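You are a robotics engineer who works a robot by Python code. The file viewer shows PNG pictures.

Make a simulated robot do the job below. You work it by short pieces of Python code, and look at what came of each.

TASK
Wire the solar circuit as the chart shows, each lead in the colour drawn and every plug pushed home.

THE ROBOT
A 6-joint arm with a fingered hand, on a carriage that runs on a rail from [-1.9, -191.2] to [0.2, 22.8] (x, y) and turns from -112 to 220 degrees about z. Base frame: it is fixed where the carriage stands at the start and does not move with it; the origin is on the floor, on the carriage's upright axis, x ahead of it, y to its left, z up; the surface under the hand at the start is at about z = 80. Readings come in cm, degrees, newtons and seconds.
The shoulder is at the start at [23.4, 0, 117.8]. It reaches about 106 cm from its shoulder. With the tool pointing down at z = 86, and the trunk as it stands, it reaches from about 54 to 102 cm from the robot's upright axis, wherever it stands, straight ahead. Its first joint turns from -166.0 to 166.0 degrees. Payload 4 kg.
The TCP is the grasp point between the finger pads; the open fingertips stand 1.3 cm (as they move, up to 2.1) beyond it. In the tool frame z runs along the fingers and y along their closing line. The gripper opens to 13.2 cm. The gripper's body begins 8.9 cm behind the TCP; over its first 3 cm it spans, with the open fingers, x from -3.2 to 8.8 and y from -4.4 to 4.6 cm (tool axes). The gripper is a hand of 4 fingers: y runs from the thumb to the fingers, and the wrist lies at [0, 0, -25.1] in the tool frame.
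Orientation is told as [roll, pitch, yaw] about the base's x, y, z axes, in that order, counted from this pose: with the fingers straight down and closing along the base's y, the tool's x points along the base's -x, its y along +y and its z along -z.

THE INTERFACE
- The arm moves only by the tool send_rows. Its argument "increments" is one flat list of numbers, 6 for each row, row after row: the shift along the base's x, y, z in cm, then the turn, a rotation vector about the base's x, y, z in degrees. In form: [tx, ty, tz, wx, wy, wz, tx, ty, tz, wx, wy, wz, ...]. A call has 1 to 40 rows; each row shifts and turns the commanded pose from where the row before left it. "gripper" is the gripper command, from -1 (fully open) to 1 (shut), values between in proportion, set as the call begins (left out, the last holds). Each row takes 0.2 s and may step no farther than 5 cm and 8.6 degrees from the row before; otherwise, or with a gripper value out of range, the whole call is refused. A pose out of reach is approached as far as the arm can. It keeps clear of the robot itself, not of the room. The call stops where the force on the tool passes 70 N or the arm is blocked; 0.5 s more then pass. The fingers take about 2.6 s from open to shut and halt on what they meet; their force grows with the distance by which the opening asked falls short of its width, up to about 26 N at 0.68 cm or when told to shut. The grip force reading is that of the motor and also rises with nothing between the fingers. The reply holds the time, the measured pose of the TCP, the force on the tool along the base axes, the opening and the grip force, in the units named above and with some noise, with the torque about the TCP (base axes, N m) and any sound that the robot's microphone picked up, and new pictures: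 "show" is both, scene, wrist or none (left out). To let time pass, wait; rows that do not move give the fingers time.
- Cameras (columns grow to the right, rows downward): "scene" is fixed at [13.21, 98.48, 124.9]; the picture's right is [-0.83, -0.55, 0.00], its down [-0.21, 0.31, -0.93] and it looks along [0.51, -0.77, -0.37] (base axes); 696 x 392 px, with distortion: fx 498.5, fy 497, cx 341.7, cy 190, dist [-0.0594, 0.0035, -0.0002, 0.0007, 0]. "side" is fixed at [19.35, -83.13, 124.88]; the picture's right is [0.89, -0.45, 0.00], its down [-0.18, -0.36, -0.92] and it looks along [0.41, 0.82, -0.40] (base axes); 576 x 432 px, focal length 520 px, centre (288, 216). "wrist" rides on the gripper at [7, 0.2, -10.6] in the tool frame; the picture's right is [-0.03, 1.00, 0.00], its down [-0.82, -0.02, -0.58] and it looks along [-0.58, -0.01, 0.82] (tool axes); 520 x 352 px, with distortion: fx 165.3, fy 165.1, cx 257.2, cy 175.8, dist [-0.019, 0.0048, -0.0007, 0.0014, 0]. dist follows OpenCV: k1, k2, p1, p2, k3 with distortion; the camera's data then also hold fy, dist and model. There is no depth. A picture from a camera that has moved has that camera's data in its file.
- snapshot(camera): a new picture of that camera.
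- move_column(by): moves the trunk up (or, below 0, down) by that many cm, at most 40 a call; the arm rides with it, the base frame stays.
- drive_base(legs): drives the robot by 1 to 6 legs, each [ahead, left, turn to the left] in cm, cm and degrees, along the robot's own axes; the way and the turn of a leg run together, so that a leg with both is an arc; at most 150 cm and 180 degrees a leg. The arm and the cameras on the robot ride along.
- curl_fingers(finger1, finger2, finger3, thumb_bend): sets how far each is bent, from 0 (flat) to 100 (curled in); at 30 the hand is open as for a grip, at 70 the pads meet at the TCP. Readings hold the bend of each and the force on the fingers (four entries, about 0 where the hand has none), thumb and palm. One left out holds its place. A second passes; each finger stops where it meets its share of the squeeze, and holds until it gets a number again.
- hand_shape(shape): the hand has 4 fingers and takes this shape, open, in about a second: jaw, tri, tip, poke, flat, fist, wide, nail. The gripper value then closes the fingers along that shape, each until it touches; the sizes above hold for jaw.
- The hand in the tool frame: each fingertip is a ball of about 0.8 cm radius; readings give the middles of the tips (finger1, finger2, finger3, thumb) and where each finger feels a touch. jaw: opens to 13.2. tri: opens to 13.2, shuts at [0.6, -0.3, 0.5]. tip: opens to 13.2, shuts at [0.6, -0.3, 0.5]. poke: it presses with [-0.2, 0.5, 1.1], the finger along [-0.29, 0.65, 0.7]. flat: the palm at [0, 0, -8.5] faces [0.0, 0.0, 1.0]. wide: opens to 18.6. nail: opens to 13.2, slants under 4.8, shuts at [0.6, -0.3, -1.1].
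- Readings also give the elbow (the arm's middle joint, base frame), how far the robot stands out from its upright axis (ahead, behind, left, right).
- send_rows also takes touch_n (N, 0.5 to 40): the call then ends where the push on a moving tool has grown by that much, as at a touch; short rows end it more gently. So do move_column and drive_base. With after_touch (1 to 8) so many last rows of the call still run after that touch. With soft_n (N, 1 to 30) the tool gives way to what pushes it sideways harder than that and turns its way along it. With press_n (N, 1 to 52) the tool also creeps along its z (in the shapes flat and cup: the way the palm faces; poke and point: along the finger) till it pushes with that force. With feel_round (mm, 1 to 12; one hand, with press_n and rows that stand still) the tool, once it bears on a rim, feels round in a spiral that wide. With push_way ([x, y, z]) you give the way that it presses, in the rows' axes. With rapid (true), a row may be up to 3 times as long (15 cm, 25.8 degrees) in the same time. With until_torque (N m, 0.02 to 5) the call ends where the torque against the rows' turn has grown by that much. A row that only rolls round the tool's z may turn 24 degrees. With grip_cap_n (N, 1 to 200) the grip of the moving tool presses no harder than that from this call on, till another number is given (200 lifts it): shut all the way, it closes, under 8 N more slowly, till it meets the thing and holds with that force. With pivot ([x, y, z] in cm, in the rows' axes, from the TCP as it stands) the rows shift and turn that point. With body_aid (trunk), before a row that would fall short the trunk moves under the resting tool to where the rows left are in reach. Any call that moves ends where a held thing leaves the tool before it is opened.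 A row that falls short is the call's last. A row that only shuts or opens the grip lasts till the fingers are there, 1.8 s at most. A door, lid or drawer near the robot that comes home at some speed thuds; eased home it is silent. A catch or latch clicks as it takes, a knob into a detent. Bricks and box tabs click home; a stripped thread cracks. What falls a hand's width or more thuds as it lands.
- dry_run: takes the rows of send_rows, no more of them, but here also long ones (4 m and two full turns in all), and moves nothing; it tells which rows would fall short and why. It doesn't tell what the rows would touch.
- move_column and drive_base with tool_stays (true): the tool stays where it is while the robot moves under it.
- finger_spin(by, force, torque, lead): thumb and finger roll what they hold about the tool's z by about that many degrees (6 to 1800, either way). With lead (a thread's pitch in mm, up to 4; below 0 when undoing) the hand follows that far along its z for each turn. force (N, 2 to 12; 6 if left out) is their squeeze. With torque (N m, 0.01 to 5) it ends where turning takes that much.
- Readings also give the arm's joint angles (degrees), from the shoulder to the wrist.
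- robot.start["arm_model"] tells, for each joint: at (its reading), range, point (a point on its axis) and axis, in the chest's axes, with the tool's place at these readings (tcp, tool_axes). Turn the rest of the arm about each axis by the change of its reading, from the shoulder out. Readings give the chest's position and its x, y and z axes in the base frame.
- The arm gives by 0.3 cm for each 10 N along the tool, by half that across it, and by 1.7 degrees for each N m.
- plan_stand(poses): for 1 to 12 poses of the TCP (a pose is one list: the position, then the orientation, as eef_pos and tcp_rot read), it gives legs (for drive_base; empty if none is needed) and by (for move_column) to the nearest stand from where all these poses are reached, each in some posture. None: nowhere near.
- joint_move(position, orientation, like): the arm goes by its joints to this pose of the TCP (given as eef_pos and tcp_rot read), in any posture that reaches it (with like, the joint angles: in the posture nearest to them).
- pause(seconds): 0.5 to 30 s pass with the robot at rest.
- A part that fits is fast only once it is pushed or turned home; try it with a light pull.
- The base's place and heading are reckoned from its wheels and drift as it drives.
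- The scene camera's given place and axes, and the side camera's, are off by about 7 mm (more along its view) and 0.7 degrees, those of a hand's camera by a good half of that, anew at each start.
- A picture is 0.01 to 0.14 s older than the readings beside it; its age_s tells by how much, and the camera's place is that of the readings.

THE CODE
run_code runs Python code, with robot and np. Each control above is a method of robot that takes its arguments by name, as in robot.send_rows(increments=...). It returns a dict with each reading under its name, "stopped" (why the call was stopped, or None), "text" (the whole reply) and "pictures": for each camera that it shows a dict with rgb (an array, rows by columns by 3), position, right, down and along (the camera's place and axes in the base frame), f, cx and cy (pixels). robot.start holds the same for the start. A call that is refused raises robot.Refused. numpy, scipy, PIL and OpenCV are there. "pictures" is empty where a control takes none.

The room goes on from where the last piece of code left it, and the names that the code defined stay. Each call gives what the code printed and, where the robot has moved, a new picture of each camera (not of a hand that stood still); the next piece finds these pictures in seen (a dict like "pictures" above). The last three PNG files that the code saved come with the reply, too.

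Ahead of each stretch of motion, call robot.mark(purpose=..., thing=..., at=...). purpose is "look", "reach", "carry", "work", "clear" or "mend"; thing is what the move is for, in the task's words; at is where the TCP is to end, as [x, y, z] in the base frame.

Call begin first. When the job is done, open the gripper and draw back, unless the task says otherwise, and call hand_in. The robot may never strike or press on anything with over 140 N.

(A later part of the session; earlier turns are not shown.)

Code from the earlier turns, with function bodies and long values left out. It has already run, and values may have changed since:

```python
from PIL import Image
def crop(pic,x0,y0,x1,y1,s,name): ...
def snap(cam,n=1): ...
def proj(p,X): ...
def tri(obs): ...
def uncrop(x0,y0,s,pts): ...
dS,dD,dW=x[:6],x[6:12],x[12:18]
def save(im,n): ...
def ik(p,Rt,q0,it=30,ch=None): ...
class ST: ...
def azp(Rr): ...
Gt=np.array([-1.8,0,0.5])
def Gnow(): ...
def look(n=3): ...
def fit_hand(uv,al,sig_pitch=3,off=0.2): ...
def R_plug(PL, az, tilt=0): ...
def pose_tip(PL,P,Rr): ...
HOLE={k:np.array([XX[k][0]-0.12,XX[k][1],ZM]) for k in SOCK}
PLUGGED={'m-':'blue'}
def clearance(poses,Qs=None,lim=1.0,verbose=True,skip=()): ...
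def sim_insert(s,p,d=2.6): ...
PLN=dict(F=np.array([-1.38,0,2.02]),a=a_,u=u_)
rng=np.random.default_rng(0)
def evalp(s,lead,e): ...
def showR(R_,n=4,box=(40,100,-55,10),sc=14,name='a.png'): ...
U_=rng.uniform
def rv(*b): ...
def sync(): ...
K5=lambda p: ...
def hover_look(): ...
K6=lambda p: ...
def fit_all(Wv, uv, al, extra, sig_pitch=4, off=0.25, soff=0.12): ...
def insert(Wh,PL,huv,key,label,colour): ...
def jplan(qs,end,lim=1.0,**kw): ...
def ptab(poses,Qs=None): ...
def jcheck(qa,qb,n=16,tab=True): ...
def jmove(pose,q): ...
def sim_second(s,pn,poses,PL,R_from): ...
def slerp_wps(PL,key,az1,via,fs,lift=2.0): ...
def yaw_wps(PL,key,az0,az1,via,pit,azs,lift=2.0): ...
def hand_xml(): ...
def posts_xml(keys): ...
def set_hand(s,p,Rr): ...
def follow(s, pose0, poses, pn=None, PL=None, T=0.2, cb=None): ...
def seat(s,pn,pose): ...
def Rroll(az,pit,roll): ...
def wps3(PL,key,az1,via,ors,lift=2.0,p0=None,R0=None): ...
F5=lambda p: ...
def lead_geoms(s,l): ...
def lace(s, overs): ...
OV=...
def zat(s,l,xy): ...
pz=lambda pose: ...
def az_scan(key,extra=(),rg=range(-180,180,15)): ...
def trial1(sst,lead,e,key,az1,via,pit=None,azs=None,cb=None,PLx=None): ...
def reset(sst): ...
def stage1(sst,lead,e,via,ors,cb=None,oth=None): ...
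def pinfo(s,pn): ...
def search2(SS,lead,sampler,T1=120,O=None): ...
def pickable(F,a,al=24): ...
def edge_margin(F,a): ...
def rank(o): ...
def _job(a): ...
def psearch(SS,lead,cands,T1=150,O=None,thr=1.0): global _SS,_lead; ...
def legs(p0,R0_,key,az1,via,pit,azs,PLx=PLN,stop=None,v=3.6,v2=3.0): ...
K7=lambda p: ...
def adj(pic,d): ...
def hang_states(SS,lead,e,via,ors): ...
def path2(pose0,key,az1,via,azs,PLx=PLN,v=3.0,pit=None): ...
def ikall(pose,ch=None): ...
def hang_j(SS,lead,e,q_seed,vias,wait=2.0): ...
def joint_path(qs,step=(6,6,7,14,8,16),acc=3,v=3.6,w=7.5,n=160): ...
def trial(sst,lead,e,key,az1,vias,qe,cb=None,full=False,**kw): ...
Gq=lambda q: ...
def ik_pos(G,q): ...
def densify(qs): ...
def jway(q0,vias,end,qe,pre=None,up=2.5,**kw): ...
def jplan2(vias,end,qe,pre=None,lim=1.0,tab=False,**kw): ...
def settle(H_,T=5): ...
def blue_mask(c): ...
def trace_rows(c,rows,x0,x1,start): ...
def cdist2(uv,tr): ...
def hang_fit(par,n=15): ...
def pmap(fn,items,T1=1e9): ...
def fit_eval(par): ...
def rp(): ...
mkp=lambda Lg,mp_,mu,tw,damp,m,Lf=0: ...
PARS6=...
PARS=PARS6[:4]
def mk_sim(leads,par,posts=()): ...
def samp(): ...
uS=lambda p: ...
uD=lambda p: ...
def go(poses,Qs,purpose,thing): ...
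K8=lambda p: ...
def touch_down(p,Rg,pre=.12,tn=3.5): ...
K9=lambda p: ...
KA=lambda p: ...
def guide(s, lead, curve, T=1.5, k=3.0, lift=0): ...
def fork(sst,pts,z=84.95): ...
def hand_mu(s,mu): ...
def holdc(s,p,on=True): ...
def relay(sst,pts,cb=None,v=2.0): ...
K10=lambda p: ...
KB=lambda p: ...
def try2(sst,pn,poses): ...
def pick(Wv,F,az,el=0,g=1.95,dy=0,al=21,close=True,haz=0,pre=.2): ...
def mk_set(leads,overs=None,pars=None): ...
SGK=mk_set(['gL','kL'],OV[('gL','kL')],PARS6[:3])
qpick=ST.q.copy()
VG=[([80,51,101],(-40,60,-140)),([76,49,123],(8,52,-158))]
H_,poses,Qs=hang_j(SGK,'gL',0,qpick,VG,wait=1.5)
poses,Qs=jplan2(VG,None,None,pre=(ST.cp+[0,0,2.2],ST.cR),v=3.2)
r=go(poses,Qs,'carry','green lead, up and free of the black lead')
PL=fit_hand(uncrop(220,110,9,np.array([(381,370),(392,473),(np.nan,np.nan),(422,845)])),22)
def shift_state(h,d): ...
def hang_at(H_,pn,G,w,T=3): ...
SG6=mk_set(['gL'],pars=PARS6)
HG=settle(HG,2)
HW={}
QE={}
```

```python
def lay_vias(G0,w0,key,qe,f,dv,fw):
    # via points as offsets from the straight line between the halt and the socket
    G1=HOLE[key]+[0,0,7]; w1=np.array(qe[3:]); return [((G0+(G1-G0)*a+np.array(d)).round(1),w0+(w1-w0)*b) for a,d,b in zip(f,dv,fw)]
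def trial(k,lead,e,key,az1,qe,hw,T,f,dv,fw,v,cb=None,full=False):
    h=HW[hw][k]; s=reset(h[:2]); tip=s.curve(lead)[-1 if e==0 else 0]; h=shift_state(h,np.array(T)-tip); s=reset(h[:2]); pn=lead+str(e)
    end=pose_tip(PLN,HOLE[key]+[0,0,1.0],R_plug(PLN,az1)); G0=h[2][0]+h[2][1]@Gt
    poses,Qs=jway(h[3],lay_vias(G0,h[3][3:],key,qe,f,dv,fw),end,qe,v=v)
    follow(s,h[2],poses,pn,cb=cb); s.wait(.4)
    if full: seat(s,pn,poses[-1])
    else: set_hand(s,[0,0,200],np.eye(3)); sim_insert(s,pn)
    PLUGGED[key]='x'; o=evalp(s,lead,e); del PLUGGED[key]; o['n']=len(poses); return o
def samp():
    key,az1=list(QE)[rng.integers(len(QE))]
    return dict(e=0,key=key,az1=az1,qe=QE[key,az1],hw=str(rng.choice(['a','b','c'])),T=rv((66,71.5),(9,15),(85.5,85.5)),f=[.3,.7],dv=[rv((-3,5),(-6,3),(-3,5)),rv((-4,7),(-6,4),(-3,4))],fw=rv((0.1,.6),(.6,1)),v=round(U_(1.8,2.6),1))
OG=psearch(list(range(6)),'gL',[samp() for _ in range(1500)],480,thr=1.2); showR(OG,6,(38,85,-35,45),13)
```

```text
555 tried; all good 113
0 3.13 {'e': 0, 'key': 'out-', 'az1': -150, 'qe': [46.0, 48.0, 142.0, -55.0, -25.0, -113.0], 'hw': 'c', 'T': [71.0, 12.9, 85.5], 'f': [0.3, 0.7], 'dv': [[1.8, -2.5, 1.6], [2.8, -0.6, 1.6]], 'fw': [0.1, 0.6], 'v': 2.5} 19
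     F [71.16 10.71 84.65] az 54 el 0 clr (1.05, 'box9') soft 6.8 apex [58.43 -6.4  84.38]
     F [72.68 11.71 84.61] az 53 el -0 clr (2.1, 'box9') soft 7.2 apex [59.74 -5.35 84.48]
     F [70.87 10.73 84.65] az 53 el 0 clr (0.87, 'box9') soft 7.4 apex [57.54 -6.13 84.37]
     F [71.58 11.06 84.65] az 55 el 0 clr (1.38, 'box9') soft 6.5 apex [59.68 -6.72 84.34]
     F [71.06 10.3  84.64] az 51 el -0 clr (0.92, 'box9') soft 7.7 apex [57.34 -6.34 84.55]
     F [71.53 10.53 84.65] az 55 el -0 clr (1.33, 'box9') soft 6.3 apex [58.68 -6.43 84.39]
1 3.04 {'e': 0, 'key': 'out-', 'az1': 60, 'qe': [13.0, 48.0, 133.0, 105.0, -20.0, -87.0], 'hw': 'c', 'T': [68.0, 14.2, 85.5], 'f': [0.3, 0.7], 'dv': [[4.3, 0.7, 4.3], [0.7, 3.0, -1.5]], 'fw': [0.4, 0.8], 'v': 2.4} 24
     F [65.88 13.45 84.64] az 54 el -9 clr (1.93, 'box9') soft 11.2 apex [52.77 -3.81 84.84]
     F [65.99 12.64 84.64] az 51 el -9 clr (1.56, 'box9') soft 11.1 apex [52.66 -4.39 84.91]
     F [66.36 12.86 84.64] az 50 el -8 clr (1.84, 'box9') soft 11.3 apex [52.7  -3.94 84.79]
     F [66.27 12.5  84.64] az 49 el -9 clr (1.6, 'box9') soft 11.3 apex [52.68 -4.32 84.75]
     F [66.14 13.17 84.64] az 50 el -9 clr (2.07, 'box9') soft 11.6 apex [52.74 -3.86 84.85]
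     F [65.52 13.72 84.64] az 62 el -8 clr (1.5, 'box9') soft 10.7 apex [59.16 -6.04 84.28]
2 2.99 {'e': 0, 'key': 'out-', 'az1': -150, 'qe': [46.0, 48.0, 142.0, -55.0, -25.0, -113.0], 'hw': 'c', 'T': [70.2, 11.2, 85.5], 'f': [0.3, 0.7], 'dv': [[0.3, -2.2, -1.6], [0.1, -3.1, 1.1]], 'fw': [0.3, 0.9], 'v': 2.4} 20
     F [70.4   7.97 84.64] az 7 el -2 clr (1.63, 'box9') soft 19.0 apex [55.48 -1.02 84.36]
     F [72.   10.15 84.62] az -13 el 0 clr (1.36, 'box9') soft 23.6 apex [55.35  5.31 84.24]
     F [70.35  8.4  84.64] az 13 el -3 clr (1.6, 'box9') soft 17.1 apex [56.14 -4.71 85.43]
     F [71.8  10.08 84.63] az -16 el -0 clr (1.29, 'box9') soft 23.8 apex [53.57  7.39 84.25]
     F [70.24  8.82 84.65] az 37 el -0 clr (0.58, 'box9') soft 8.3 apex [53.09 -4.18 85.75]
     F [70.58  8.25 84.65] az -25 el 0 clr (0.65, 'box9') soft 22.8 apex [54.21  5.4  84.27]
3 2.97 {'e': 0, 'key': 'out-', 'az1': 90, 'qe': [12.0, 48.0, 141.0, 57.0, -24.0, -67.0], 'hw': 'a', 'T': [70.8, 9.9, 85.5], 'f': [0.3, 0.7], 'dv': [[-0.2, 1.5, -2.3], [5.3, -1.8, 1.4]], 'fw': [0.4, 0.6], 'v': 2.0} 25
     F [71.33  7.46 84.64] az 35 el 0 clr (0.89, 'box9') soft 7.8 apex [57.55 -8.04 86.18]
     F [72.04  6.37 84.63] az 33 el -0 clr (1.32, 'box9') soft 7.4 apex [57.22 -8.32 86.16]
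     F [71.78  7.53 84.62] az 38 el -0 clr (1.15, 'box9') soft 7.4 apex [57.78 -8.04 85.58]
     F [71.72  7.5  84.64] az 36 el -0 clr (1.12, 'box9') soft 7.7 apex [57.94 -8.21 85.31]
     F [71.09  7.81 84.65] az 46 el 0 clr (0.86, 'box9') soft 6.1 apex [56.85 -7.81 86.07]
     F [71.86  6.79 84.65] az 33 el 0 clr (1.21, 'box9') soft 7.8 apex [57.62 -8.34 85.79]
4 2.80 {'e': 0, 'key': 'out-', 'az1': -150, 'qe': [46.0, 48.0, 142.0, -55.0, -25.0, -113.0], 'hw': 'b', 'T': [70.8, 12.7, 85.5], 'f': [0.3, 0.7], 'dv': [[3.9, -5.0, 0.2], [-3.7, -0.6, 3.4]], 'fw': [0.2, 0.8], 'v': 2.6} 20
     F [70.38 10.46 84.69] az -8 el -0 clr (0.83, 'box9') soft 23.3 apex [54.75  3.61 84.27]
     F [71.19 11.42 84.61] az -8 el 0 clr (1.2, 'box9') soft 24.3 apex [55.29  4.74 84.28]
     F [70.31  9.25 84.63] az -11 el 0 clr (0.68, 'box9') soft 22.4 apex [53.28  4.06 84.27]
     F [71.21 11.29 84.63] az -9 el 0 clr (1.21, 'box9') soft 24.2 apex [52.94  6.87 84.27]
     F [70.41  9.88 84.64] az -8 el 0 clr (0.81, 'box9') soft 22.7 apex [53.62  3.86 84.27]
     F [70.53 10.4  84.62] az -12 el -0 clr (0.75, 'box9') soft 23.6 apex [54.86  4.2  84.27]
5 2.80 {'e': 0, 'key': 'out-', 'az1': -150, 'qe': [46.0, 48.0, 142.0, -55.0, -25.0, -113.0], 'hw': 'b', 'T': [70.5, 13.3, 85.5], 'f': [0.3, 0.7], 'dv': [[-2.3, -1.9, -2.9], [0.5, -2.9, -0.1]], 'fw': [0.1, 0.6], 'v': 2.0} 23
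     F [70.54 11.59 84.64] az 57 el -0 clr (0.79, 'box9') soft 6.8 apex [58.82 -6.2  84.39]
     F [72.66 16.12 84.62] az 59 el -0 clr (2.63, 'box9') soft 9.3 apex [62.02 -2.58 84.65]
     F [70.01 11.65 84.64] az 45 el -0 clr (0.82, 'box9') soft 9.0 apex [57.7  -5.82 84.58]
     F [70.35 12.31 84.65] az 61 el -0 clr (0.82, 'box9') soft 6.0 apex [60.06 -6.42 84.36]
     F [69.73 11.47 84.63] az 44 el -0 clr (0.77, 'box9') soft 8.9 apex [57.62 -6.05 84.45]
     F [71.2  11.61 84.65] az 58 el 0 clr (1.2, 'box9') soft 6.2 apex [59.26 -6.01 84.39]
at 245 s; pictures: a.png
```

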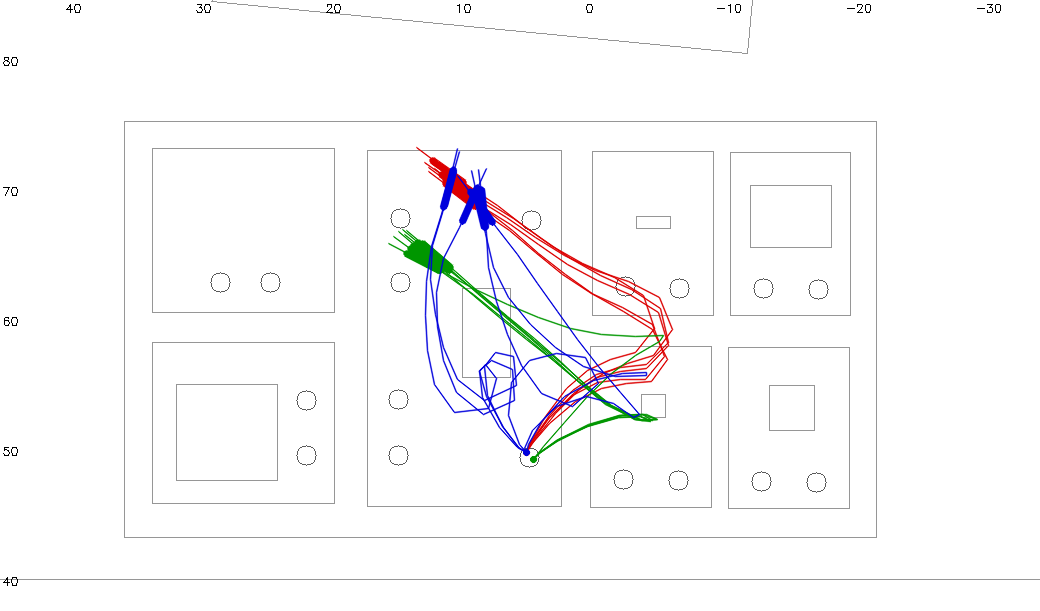

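```python
import inspect,time
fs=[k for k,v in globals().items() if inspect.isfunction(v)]
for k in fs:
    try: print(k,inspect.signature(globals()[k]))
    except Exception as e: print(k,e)
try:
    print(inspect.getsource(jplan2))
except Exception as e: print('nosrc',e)
S=snap('scene');D=snap('side')
print(type(S))
```

```text
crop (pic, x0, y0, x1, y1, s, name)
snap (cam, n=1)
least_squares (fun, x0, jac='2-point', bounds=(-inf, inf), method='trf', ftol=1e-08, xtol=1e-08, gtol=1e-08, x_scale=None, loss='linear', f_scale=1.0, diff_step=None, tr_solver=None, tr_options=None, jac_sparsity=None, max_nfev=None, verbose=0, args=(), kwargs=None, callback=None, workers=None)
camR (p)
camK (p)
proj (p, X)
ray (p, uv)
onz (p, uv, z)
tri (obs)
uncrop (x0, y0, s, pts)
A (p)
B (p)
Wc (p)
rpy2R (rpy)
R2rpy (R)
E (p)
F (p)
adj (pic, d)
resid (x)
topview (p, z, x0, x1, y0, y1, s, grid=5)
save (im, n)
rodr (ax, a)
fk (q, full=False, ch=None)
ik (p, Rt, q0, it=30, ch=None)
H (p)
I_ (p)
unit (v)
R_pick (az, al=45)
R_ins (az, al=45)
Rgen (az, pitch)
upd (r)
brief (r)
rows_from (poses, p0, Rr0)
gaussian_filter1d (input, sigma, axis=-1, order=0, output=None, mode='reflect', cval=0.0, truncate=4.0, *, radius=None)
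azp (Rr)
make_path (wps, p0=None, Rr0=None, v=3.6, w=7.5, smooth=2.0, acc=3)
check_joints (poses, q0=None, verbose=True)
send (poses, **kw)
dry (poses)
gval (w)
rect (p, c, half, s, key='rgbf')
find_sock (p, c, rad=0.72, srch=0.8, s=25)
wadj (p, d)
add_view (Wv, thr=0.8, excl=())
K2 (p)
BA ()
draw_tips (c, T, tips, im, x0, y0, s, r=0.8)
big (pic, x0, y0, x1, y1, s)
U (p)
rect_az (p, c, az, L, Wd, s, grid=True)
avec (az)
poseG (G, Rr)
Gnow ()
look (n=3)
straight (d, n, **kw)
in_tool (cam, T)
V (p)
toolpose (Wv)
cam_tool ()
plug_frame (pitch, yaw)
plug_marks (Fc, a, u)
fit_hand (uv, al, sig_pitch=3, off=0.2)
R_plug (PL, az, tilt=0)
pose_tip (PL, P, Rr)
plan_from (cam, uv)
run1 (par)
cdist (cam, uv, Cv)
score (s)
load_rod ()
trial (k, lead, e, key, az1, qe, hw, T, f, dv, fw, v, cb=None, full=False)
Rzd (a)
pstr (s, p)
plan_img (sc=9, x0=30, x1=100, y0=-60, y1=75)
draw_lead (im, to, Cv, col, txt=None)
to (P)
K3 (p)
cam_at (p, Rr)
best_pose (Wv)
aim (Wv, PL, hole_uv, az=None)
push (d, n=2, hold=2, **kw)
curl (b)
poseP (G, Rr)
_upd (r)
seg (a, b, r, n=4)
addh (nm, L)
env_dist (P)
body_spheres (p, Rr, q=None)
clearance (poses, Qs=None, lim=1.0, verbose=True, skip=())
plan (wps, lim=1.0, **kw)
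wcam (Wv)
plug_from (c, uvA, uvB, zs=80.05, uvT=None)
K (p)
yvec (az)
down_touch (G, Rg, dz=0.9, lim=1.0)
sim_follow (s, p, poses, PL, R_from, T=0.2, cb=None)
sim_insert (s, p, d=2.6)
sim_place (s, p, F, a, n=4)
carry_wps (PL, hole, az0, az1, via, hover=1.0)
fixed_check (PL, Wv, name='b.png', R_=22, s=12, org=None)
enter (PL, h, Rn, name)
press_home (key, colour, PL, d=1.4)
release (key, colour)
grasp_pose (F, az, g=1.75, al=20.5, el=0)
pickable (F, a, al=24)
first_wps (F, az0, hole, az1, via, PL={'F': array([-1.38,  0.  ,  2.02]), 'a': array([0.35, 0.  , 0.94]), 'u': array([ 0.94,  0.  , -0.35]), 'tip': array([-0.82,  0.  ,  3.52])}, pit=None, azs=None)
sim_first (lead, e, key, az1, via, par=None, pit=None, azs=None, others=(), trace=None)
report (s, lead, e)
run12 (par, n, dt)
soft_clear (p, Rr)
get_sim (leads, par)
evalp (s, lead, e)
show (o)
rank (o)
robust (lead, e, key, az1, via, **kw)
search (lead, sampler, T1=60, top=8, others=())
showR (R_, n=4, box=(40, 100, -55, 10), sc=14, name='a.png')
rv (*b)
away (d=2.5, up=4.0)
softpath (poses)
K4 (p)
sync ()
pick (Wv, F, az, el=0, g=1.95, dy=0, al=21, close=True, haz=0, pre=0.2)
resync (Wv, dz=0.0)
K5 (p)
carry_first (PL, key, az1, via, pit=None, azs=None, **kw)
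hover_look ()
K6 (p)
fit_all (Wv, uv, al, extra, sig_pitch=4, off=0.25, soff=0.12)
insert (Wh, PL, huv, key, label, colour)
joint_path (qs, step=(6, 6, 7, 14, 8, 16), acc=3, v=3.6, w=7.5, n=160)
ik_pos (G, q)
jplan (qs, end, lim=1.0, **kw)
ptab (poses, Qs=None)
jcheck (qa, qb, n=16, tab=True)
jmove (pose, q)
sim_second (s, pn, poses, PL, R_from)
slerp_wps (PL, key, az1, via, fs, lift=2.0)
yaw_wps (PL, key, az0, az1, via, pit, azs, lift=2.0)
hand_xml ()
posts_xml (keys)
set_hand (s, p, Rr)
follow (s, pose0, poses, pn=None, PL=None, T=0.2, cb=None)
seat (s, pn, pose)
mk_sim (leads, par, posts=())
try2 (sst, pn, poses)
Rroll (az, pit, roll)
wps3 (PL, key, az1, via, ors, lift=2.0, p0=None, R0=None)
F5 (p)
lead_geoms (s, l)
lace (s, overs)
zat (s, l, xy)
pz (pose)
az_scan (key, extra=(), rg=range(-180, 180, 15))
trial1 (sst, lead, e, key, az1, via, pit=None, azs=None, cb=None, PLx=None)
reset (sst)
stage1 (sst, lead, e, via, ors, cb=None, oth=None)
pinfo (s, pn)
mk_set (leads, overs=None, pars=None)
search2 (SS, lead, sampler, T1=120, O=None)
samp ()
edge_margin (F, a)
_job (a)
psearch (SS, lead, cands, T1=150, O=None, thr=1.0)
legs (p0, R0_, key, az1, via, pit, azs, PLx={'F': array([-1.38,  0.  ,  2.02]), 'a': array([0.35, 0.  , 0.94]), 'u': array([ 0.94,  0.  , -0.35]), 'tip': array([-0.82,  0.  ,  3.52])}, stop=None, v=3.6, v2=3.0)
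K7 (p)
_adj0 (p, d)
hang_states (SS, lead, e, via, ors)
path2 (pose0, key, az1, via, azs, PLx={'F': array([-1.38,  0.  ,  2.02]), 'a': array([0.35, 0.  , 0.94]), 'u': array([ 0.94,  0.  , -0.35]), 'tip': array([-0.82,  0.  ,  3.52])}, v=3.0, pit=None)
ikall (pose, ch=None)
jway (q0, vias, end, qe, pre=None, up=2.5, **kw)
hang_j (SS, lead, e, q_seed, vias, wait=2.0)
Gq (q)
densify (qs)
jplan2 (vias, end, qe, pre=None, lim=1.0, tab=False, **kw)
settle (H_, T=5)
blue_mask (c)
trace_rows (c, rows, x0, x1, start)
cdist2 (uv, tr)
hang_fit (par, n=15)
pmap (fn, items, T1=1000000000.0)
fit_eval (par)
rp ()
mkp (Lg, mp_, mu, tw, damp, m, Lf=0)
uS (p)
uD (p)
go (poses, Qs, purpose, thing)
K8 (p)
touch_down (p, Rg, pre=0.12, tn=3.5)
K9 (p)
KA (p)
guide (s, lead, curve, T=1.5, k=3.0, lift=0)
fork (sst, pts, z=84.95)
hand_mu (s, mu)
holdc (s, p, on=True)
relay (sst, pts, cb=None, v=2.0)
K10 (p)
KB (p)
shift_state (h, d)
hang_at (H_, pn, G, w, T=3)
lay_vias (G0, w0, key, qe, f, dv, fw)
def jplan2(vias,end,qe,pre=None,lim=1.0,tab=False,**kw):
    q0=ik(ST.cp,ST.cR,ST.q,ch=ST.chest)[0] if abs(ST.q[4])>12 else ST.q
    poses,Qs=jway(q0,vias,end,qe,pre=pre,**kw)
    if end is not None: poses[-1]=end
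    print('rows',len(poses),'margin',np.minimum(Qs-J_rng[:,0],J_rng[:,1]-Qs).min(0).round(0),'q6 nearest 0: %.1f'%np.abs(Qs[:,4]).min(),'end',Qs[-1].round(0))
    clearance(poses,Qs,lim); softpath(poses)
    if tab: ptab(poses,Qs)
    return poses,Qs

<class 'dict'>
at 248 s; pictures: none, as the robot has not moved
```

```python
save(Image.fromarray(S['rgb']).resize((1392,784),Image.LANCZOS),'a.png') if 'Image' in globals() else None
save(Image.fromarray(D['rgb']).resize((1152,864),Image.LANCZOS),'b.png')
```

```text
at 248 s; pictures: a.png, b.png
```

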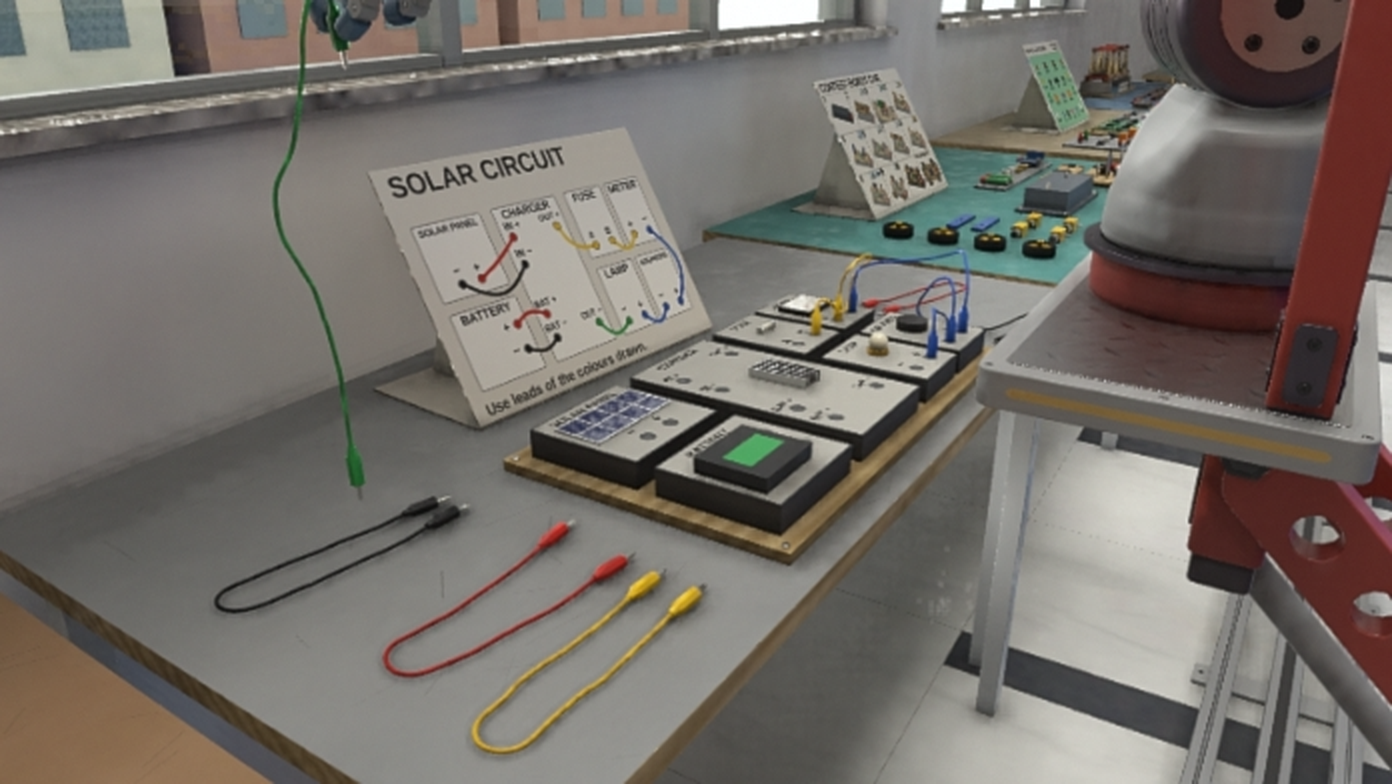

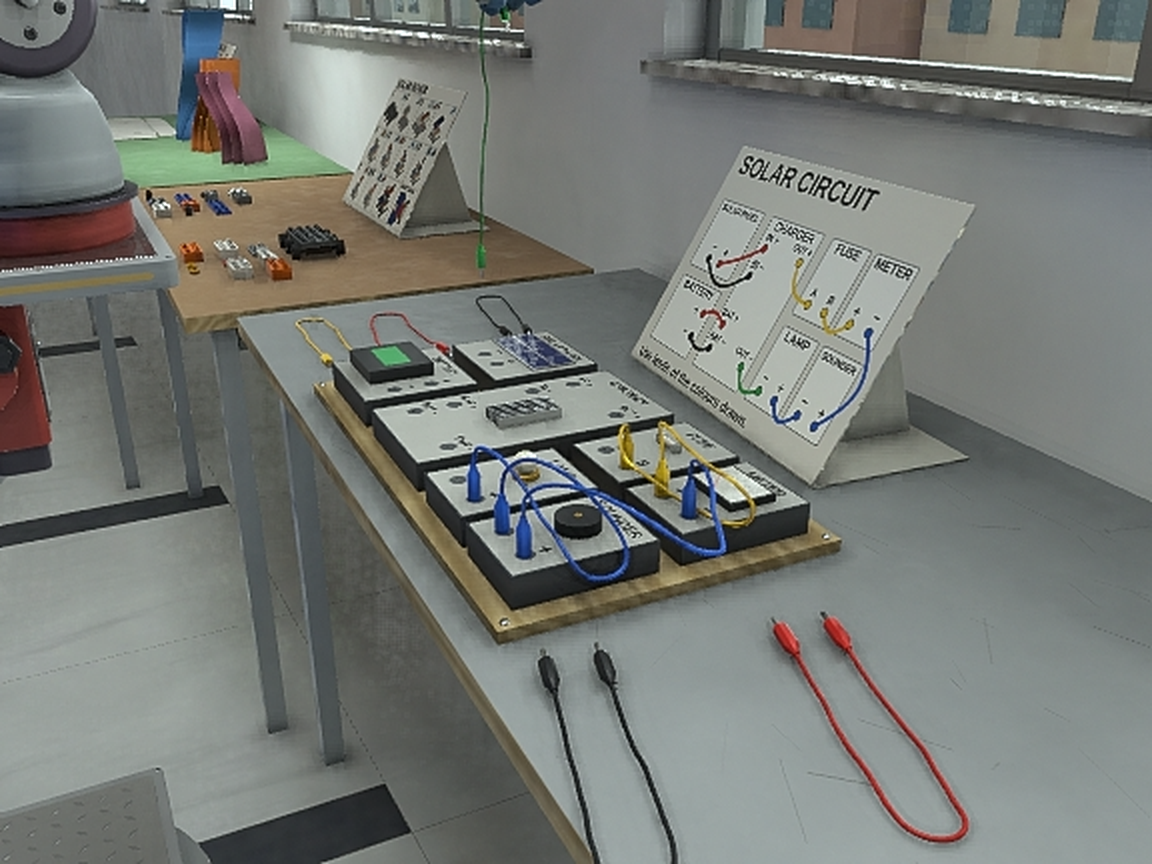

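```python
print(len(OG))
for key in ('out-','lamp-'):
    R_=[o for o in OG if o[1]['key']==key]
    print(key,len(R_))
    showR(R_,n=5,box=(40,85,-20,40),sc=14,name='a.png' if key=='out-' else 'b.png')
print(PL,PLN, ST.q, Gnow())
```

```text
, 0.7], 'dv': [[1.8, -2.5, 1.6], [2.8, -0.6, 1.6]], 'fw': [0.1, 0.6], 'v': 2.5} 19
     F [71.16 10.71 84.65] az 54 el 0 clr (1.05, 'box9') soft 6.8 apex [58.43 -6.4  84.38]
     F [72.68 11.71 84.61] az 53 el -0 clr (2.1, 'box9') soft 7.2 apex [59.74 -5.35 84.48]
     F [70.87 10.73 84.65] az 53 el 0 clr (0.87, 'box9') soft 7.4 apex [57.54 -6.13 84.37]
     F [71.58 11.06 84.65] az 55 el 0 clr (1.38, 'box9') soft 6.5 apex [59.68 -6.72 84.34]
     F [71.06 10.3  84.64] az 51 el -0 clr (0.92, 'box9') soft 7.7 apex [57.34 -6.34 84.55]
     F [71.53 10.53 84.65] az 55 el -0 clr (1.33, 'box9') soft 6.3 apex [58.68 -6.43 84.39]
1 3.04 {'e': 0, 'key': 'out-', 'az1': 60, 'qe': [13.0, 48.0, 133.0, 105.0, -20.0, -87.0], 'hw': 'c', 'T': [68.0, 14.2, 85.5], 'f': [0.3, 0.7], 'dv': [[4.3, 0.7, 4.3], [0.7, 3.0, -1.5]], 'fw': [0.4, 0.8], 'v': 2.4} 24
     F [65.88 13.45 84.64] az 54 el -9 clr (1.93, 'box9') soft 11.2 apex [52.77 -3.81 84.84]
     F [65.99 12.64 84.64] az 51 el -9 clr (1.56, 'box9') soft 11.1 apex [52.66 -4.39 84.91]
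     F [66.36 12.86 84.64] az 50 el -8 clr (1.84, 'box9') soft 11.3 apex [52.7  -3.94 84.79]
     F [66.27 12.5  84.64] az 49 el -9 clr (1.6, 'box9') soft 11.3 apex [52.68 -4.32 84.75]
     F [66.14 13.17 84.64] az 50 el -9 clr (2.07, 'box9') soft 11.6 apex [52.74 -3.86 84.85]
     F [65.52 13.72 84.64] az 62 el -8 clr (1.5, 'box9') soft 10.7 apex [59.16 -6.04 84.28]
2 2.99 {'e': 0, 'key': 'out-', 'az1': -150, 'qe': [46.0, 48.0, 142.0, -55.0, -25.0, -113.0], 'hw': 'c', 'T': [70.2, 11.2, 85.5], 'f': [0.3, 0.7], 'dv': [[0.3, -2.2, -1.6], [0.1, -3.1, 1.1]], 'fw': [0.3, 0.9], 'v': 2.4} 20
     F [70.4   7.97 84.64] az 7 el -2 clr (1.63, 'box9') soft 19.0 apex [55.48 -1.02 84.36]
     F [72.   10.15 84.62] az -13 el 0 clr (1.36, 'box9') soft 23.6 apex [55.35  5.31 84.24]
     F [70.35  8.4  84.64] az 13 el -3 clr (1.6, 'box9') soft 17.1 apex [56.14 -4.71 85.43]
     F [71.8  10.08 84.63] az -16 el -0 clr (1.29, 'box9') soft 23.8 apex [53.57  7.39 84.25]
     F [70.24  8.82 84.65] az 37 el -0 clr (0.58, 'box9') soft 8.3 apex [53.09 -4.18 85.75]
     F [70.58  8.25 84.65] az -25 el 0 clr (0.65, 'box9') soft 22.8 apex [54.21  5.4  84.27]
3 2.97 {'e': 0, 'key': 'out-', 'az1': 90, 'qe': [12.0, 48.0, 141.0, 57.0, -24.0, -67.0], 'hw': 'a', 'T': [70.8, 9.9, 85.5], 'f': [0.3, 0.7], 'dv': [[-0.2, 1.5, -2.3], [5.3, -1.8, 1.4]], 'fw': [0.4, 0.6], 'v': 2.0} 25
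     F [71.33  7.46 84.64] az 35 el 0 clr (0.89, 'box9') soft 7.8 apex [57.55 -8.04 86.18]
     F [72.04  6.37 84.63] az 33 el -0 clr (1.32, 'box9') soft 7.4 apex [57.22 -8.32 86.16]
     F [71.78  7.53 84.62] az 38 el -0 clr (1.15, 'box9') soft 7.4 apex [57.78 -8.04 85.58]
     F [71.72  7.5  84.64] az 36 el -0 clr (1.12, 'box9') soft 7.7 apex [57.94 -8.21 85.31]
     F [71.09  7.81 84.65] az 46 el 0 clr (0.86, 'box9') soft 6.1 apex [56.85 -7.81 86.07]
     F [71.86  6.79 84.65] az 33 el 0 clr (1.21, 'box9') soft 7.8 apex [57.62 -8.34 85.79]
4 2.80 {'e': 0, 'key': 'out-', 'az1': -150, 'qe': [46.0, 48.0, 142.0, -55.0, -25.0, -113.0], 'hw': 'b', 'T': [70.8, 12.7, 85.5], 'f': [0.3, 0.7], 'dv': [[3.9, -5.0, 0.2], [-3.7, -0.6, 3.4]], 'fw': [0.2, 0.8], 'v': 2.6} 20
     F [70.38 10.46 84.69] az -8 el -0 clr (0.83, 'box9') soft 23.3 apex [54.75  3.61 84.27]
     F [71.19 11.42 84.61] az -8 el 0 clr (1.2, 'box9') soft 24.3 apex [55.29  4.74 84.28]
     F [70.31  9.25 84.63] az -11 el 0 clr (0.68, 'box9') soft 22.4 apex [53.28  4.06 84.27]
     F [71.21 11.29 84.63] az -9 el 0 clr (1.21, 'box9') soft 24.2 apex [52.94  6.87 84.27]
     F [70.41  9.88 84.64] az -8 el 0 clr (0.81, 'box9') soft 22.7 apex [53.62  3.86 84.27]
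     F [70.53 10.4  84.62] az -12 el -0 clr (0.75, 'box9') soft 23.6 apex [54.86  4.2  84.27]
lamp- 231
0 2.76 {'e': 0, 'key': 'lamp-', 'az1': 75, 'qe': [24.0, 48.0, 136.0, 71.0, -22.0, -79.0], 'hw': 'a', 'T': [71.2, 10.5, 85.5], 'f': [0.3, 0.7], 'dv': [[4.7, -0.1, 2.6], [6.5, -2.3, -0.5]], 'fw': [0.2, 0.6], 'v': 1.8} 27
     F [72.48  7.54 84.64] az 50 el 0 clr (1.93, 'box9') soft 5.3 apex [ 62.14 -10.55  86.59]
     F [70.39  7.47 84.61] az 61 el 0 clr (0.49, 'plug fB') soft 2.2 apex [ 61.36 -11.65  86.38]
     F [72.53  8.1  84.64] az 51 el -0 clr (1.98, 'box9') soft 5.3 apex [ 62.36 -10.19  86.39]
     F [72.79  7.13 84.64] az 50 el -0 clr (1.71, 'plug fB') soft 4.7 apex [ 62.03 -10.98  86.15]
     F [71.92  8.3  84.64] az 58 el 0 clr (1.81, 'box9') soft 3.3 apex [ 62.05 -10.3   86.51]
     F [70.76  8.33 84.62] az 59 el 0 clr (1.02, 'box9') soft 3.5 apex [ 62.11 -10.79  86.56]
1 2.68 {'e': 0, 'key': 'lamp-', 'az1': 105, 'qe': [28.0, 48.0, 144.0, 31.0, -30.0, -72.0], 'hw': 'a', 'T': [71.3, 11.6, 85.5], 'f': [0.3, 0.7], 'dv': [[2.0, 2.9, 0.7], [5.0, -4.5, -1.4]], 'fw': [0.3, 0.9], 'v': 1.9} 27
     F [71.79  9.09 84.64] az 52 el -0 clr (1.41, 'box9') soft 6.2 apex [62.59 -9.52 86.57]
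     F [69.51  7.83 84.64] az 65 el -0 clr (0.41, 'plug fB') soft 1.7 apex [ 61.2  -11.75  86.14]
     F [71.79  9.48 84.65] az 54 el -0 clr (1.48, 'box9') soft 5.6 apex [62.65 -9.38 86.29]
     F [71.76  7.28 84.63] az 55 el 0 clr (1.13, 'plug fB') soft 3.6 apex [ 61.72 -11.43  86.02]
     F [71.41  9.7  84.65] az 56 el 0 clr (1.3, 'box9') soft 5.1 apex [62.59 -9.21 86.62]
     F [70.43  9.64 84.64] az 59 el -0 clr (0.8, 'box9') soft 4.5 apex [62.41 -9.83 86.33]
2 2.64 {'e': 0, 'key': 'lamp-', 'az1': 105, 'qe': [28.0, 48.0, 144.0, 31.0, -30.0, -72.0], 'hw': 'b', 'T': [71.1, 9.5, 85.5], 'f': [0.3, 0.7], 'dv': [[3.7, -2.5, 4.7], [1.5, 1.4, -1.7]], 'fw': [0.1, 1.0], 'v': 2.2} 23
     F [70.53  6.29 84.64] az 43 el -0 clr (0.78, 'box9') soft 5.0 apex [ 59.36 -11.22  85.21]
     F [69.98  5.01 84.64] az 43 el -0 clr (0.83, 'plug fB') soft 3.8 apex [ 58.3  -12.26  84.52]
     F [70.74  6.67 84.64] az 46 el -0 clr (0.81, 'box9') soft 5.1 apex [ 59.61 -10.92  85.21]
     F [69.78  5.82 84.64] az 44 el 0 clr (0.7, 'box9') soft 4.2 apex [ 58.8  -11.78  83.63]
     F [70.57  6.61 84.62] az 46 el 0 clr (0.79, 'box9') soft 4.9 apex [ 59.27 -10.95  85.21]
     F [70.59  5.42 84.65] az 41 el 0 clr (1.05, 'box9') soft 4.6 apex [ 58.91 -11.69  84.83]
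3 2.46 {'e': 0, 'key': 'lamp-', 'az1': 105, 'qe': [28.0, 48.0, 144.0, 31.0, -30.0, -72.0], 'hw': 'a', 'T': [70.4, 12.2, 85.5], 'f': [0.3, 0.7], 'dv': [[3.4, 0.2, 4.7], [3.1, 1.7, 2.1]], 'fw': [0.4, 0.7], 'v': 2.5} 24
     F [70.89  7.78 84.64] az 45 el 0 clr (0.75, 'box9') soft 6.1 apex [ 60.68 -10.1   86.07]
     F [69.69  6.08 84.59] az 44 el 0 clr (0.5, 'box9') soft 4.3 apex [ 58.61 -11.56  84.35]
     F [71.09  8.16 84.65] az 47 el 0 clr (0.87, 'box9') soft 6.3 apex [60.83 -9.73 86.06]
     F [70.63  7.68 84.64] az 49 el 0 clr (0.7, 'box9') soft 5.6 apex [ 60.97 -10.62  86.1 ]
     F [70.69  8.28 84.65] az 52 el 0 clr (0.78, 'box9') soft 5.9 apex [60.39 -9.89 86.04]
     F [71.15  6.43 84.62] az 41 el 0 clr (0.84, 'box9') soft 5.5 apex [ 59.89 -10.82  85.71]
4 2.43 {'e': 0, 'key': 'lamp-', 'az1': 90, 'qe': [25.0, 48.0, 140.0, 48.0, -25.0, -72.0], 'hw': 'a', 'T': [71.3, 9.4, 85.5], 'f': [0.3, 0.7], 'dv': [[2.7, 1.6, 4.2], [6.0, 0.1, 3.3]], 'fw': [0.3, 0.7], 'v': 2.2} 26
     F [71.19  6.51 84.64] az 42 el -0 clr (0.87, 'box9') soft 5.6 apex [ 59.93 -10.69  85.65]
     F [69.77  5.66 84.65] az 44 el 0 clr (0.78, 'box9') soft 4.1 apex [ 58.59 -11.86  84.52]
     F [70.86  7.16 84.63] az 50 el -0 clr (0.96, 'box9') soft 5.4 apex [ 61.98 -10.43  90.81]
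     F [72.21  6.17 84.64] az 52 el 0 clr (0.44, 'plug fB') soft 3.6 apex [ 61.36 -12.01  86.12]
     F [71.14  6.92 84.65] az 50 el 0 clr (1.19, 'box9') soft 5.4 apex [ 60.08 -10.8   86.07]
     F [70.88  5.44 84.62] az 39 el -0 clr (0.96, 'box9') soft 5.1 apex [ 59.33 -11.5   85.22]
{'F': array([-1.11,  0.18,  2.18]), 'a': array([ 0.45, -0.05,  0.89]), 'u': array([ 0.9 ,  0.  , -0.45]), 'tip': array([-0.4 ,  0.1 ,  3.61])} {'F': array([-1.38,  0.  ,  2.02]), 'a': array([0.35, 0.  , 0.94]), 'u': array([ 0.94,  0.  , -0.35]), 'tip': array([-0.82,  0.  ,  3.52])} [ -21.    25.8   90.5    7.7   52.5 -158.5] [ 75.96  48.84 122.82]
at 248 s; pictures: a.png, b.png
```

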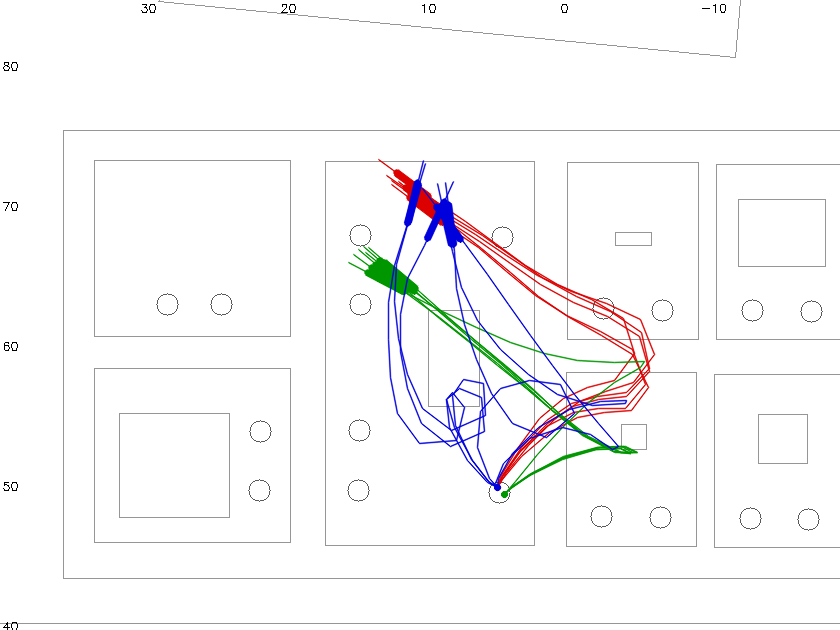

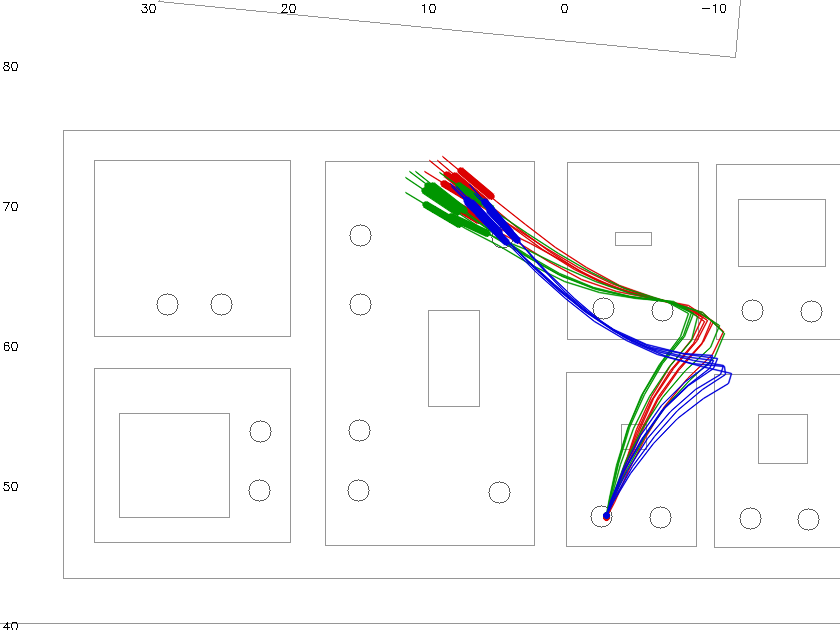

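```python
rng=np.random.default_rng(5)
rank0=rank if 'rank0' not in globals() else rank0
def rank(o):
    r=rank0(o)
    if r<=-3: return r
    return r-0.35*max(0,o['F'][0]-70.3)-0.25*max(0,68-o['F'][0])-0.02*max(0,45-o['az'])
opts=[(60,[13.,48,133,105,-20,-87]),(90,[12.,48,141,57,-24,-67]),(-150,[46.,48,142,-55,-25,-113]),(75,[12.,48,137,78,-21,-75])]
cands=[]
for i in range(400):
    az1,qe=opts[rng.choice(4,p=[.35,.25,.2,.2])]
    cands.append(dict(e=0,key='out-',az1=az1,qe=qe,hw=str(rng.choice(['b','c','c'])),T=[round(rng.uniform(70.2,71.3),1),round(rng.uniform(13.3,14.8),1),85.5],f=[.3,.7],
      dv=(rng.normal(0,1.8,(2,3))+[[1.5,-1,1.5],[1.5,0,.5]]).round(1).tolist(),fw=[round(rng.uniform(.15,.45),1),round(rng.uniform(.55,.9),1)],v=round(rng.uniform(2,2.6),1)))
O2=psearch(list(range(6)),'gL',cands,T1=150,thr=2.0)
showR(O2,n=6,box=(40,85,-20,40),sc=14)
```

```text
304 tried; all good 7
0 3.20 {'e': 0, 'key': 'out-', 'az1': 60, 'qe': [13.0, 48, 133, 105, -20, -87], 'hw': 'c', 'T': [70.6, 14.7, 85.5], 'f': [0.3, 0.7], 'dv': [[1.6, 0.9, 0.9], [2.3, 3.4, -1.7]], 'fw': [0.4, 0.7], 'v': 2.4} 22
     F [68.73 13.54 84.65] az 53 el -0 clr (1.25, 'box9') soft 9.0 apex [59.96 -5.34 84.74]
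     F [68.02 13.2  84.64] az 55 el -0 clr (0.92, 'box9') soft 8.3 apex [59.29 -5.82 84.63]
     F [68.88 13.36 84.65] az 45 el -2 clr (1.78, 'box9') soft 10.8 apex [59.83 -4.79 83.77]
     F [68.21 13.6  84.65] az 58 el 0 clr (0.96, 'box9') soft 8.6 apex [59.94 -5.69 84.09]
     F [69.23 13.32 84.64] az 45 el -0 clr (1.58, 'box9') soft 10.2 apex [59.32 -4.15 83.89]
     F [68.64 13.33 84.65] az 52 el -0 clr (1.24, 'box9') soft 8.9 apex [60.07 -5.52 84.97]
1 3.06 {'e': 0, 'key': 'out-', 'az1': 75, 'qe': [12.0, 48, 137, 78, -21, -75], 'hw': 'c', 'T': [70.4, 14.6, 85.5], 'f': [0.3, 0.7], 'dv': [[0.9, 1.2, 2.4], [1.9, 3.6, 2.0]], 'fw': [0.4, 0.8], 'v': 2.3} 22
     F [68.44 13.14 84.64] az 49 el -1 clr (1.33, 'box9') soft 9.3 apex [59.61 -5.44 84.58]
     F [68.17 12.76 84.65] az 53 el 0 clr (0.86, 'box9') soft 8.2 apex [58.98 -6.02 84.53]
     F [68.6  13.11 84.64] az 43 el -3 clr (1.92, 'box9') soft 11.3 apex [59.48 -4.85 83.6 ]
     F [67.99 13.31 84.65] az 58 el 0 clr (0.82, 'box9') soft 8.3 apex [59.73 -6.   84.03]
     F [68.89 13.02 84.64] az 44 el -0 clr (1.49, 'box9') soft 10.1 apex [59.11 -4.52 85.55]
     F [68.03 12.97 84.65] az 54 el -0 clr (0.88, 'box9') soft 8.2 apex [59.54 -6.06 84.86]
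2 3.03 {'e': 0, 'key': 'out-', 'az1': 60, 'qe': [13.0, 48, 133, 105, -20, -87], 'hw': 'c', 'T': [70.4, 14.7, 85.5], 'f': [0.3, 0.7], 'dv': [[1.4, 1.4, 2.1], [2.7, -0.3, -1.8]], 'fw': [0.4, 0.8], 'v': 2.2} 24
     F [68.26 13.68 84.63] az 56 el -0 clr (1.18, 'box9') soft 8.8 apex [59.87 -5.43 84.72]
     F [68.04 13.   84.62] az 54 el 0 clr (0.86, 'box9') soft 8.2 apex [59.17 -5.94 84.62]
     F [68.52 13.3  84.64] az 49 el -3 clr (1.61, 'box9') soft 10.2 apex [59.67 -5.18 83.78]
     F [68.19 13.42 84.63] az 58 el -0 clr (0.83, 'box9') soft 8.5 apex [60.7  -5.98 86.15]
     F [68.77 13.46 84.65] az 48 el -0 clr (1.46, 'box9') soft 9.7 apex [59.25 -4.34 83.79]
     F [68.08 13.37 84.65] az 55 el 0 clr (1.03, 'box9') soft 8.5 apex [59.91 -5.77 84.98]
3 2.97 {'e': 0, 'key': 'out-', 'az1': 90, 'qe': [12.0, 48, 141, 57, -24, -67], 'hw': 'c', 'T': [70.9, 14.7, 85.5], 'f': [0.3, 0.7], 'dv': [[1.7, 0.9, 2.7], [0.0, 0.0, -0.8]], 'fw': [0.2, 0.7], 'v': 2.4} 19
     F [69.6  12.84 84.65] az 49 el 0 clr (1.18, 'box9') soft 9.2 apex [59.66 -5.52 84.57]
     F [69.25 12.29 84.65] az 50 el -0 clr (0.78, 'box9') soft 8.5 apex [58.98 -6.03 84.45]
     F [69.79 13.01 84.64] az 49 el 0 clr (1.25, 'box9') soft 9.4 apex [59.84 -5.3  84.29]
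     F [68.91 12.84 84.64] az 54 el -0 clr (0.81, 'box9') soft 8.5 apex [59.45 -5.92 83.82]
     F [69.6  13.04 84.64] az 49 el -0 clr (1.26, 'box9') soft 9.4 apex [59.47 -5.23 84.51]
     F [69.72 12.06 84.65] az 48 el 0 clr (0.8, 'box9') soft 8.7 apex [59.24 -6.03 84.56]
4 2.93 {'e': 0, 'key': 'out-', 'az1': 75, 'qe': [12.0, 48, 137, 78, -21, -75], 'hw': 'c', 'T': [70.8, 14.1, 85.5], 'f': [0.3, 0.7], 'dv': [[5.4, 1.1, 2.3], [1.2, 4.0, 0.9]], 'fw': [0.3, 0.9], 'v': 2.3} 22
     F [69.48 12.97 84.65] az 49 el 0 clr (1.24, 'box9') soft 9.2 apex [59.76 -5.39 84.61]
     F [68.55 12.31 84.63] az 51 el -0 clr (0.72, 'box9') soft 8.1 apex [58.8  -6.21 84.49]
     F [69.69 12.7  84.65] az 38 el -2 clr (1.82, 'box9') soft 12.0 apex [59.65 -4.48 83.81]
     F [68.73 13.04 84.64] az 55 el -0 clr (0.82, 'box9') soft 8.5 apex [59.62 -5.87 83.92]
     F [70.01 12.63 84.65] az 39 el -0 clr (1.67, 'box9') soft 11.3 apex [59.19 -4.08 85.44]
     F [69.24 12.4  84.62] az 50 el -0 clr (0.85, 'box9') soft 8.6 apex [59.6  -6.03 84.85]
5 2.91 {'e': 0, 'key': 'out-', 'az1': 75, 'qe': [12.0, 48, 137, 78, -21, -75], 'hw': 'c', 'T': [70.4, 14.1, 85.5], 'f': [0.3, 0.7], 'dv': [[1.7, 2.4, 2.4], [-1.3, 3.1, 1.1]], 'fw': [0.3, 0.6], 'v': 2.0} 23
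     F [68.78 12.87 84.65] az 47 el -0 clr (1.33, 'box9') soft 9.4 apex [59.55 -5.45 84.58]
     F [68.59 12.14 84.65] az 50 el -0 clr (0.7, 'box9') soft 8.1 apex [58.63 -6.24 84.39]
     F [68.89 12.84 84.64] az 41 el -3 clr (1.95, 'box9') soft 11.6 apex [59.38 -4.77 83.6 ]
     F [68.27 13.01 84.64] az 56 el -0 clr (0.76, 'box9') soft 8.3 apex [59.58 -6.1  83.95]
     F [69.12 12.76 84.64] az 42 el -0 clr (1.52, 'box9') soft 10.4 apex [59.03 -4.51 85.52]
     F [68.78 12.48 84.62] az 51 el -0 clr (0.8, 'box9') soft 8.4 apex [59.46 -6.13 84.82]
at 248 s; pictures: a.png
```

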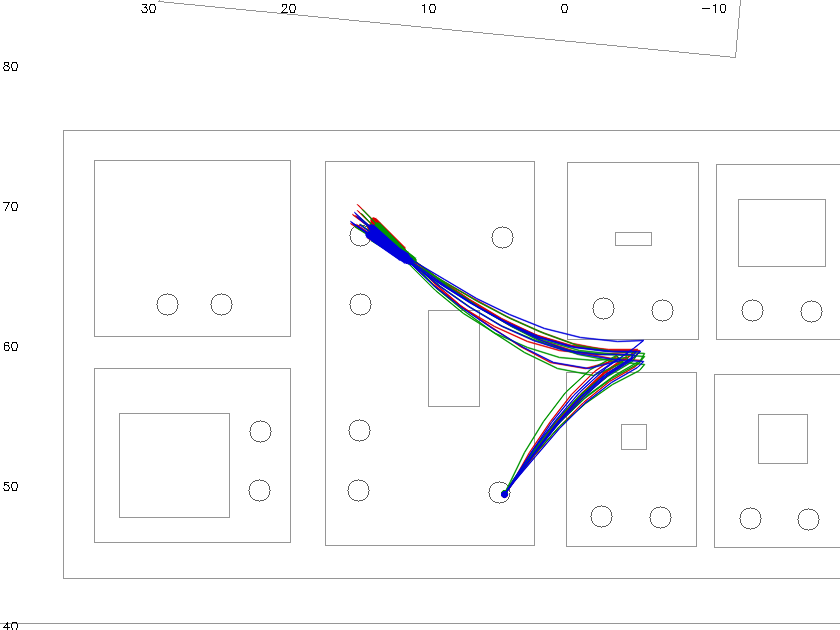

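```python
Sa=adj(snap('scene',2),dS);Da=adj(snap('side',2),dD)
print('tip now',tri([(Sa,(180.5,248.5)),(Da,(241.3,139))]))
poses,Qs=jplan2([((66.2,16.4,123.8),(0,62,-80))],None,None,acc=7,v=2.6,tab=False)
print(azp(poses[-1][1]))
r=go(poses,Qs,'carry','green lead to the charger')
robot.pause(seconds=1.5)
S=adj(snap('scene',2),dS);D=adj(snap('side',2),dD)
print(proj(S,np.array([70.6,14.7,86.5])),proj(D,np.array([70.6,14.7,86.5])))
```

```text
tip now (array([73.64, 53.62, 86.22]), [array([0.12, 0.22]), array([ 0.07, -0.13])])
rows 20 margin [143.  92.  39. 156.  53.  14.] q6 nearest 0: 52.0 end [  6.  12. 108.   0.  62. -80.]
close: []
soft [70, 69, 68, 67, 66, 65, 63, 61, 59, 57, 56, 54, 52, 51, 50, 49, 48, 47, 47, 46]
(np.float64(163.75837364529008), np.float64(87.97147604538752))
dry: every row is in reach
fingertips at the last pose, as now bent (base frame): [[63.3, 19.0, 125.6], [66.7, 17.8, 123.7], [66.1, 15.6, 123.9], [62.3, 15.3, 125.4]]
t 254.0 stop None pos [64.56, 16.76, 124.18] rot [0.1, 2.1, -15.5] F [-1.0, 0.1, 0.9] w 2.35 g 6.8 ff [0.0, 6.9, 6.7, 0.1, 0.0, 0.1] q [6.7, 11.9, 0.0, 108.3, 0.4, 61.8, -81.3]
   err [ 0.07 -0.14 -0.18] [ 0.46 -0.06  0.74]
[[330.96 178.77]] [[294.75 179.55]]
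at 256 s; pictures: scene, wrist, side
```

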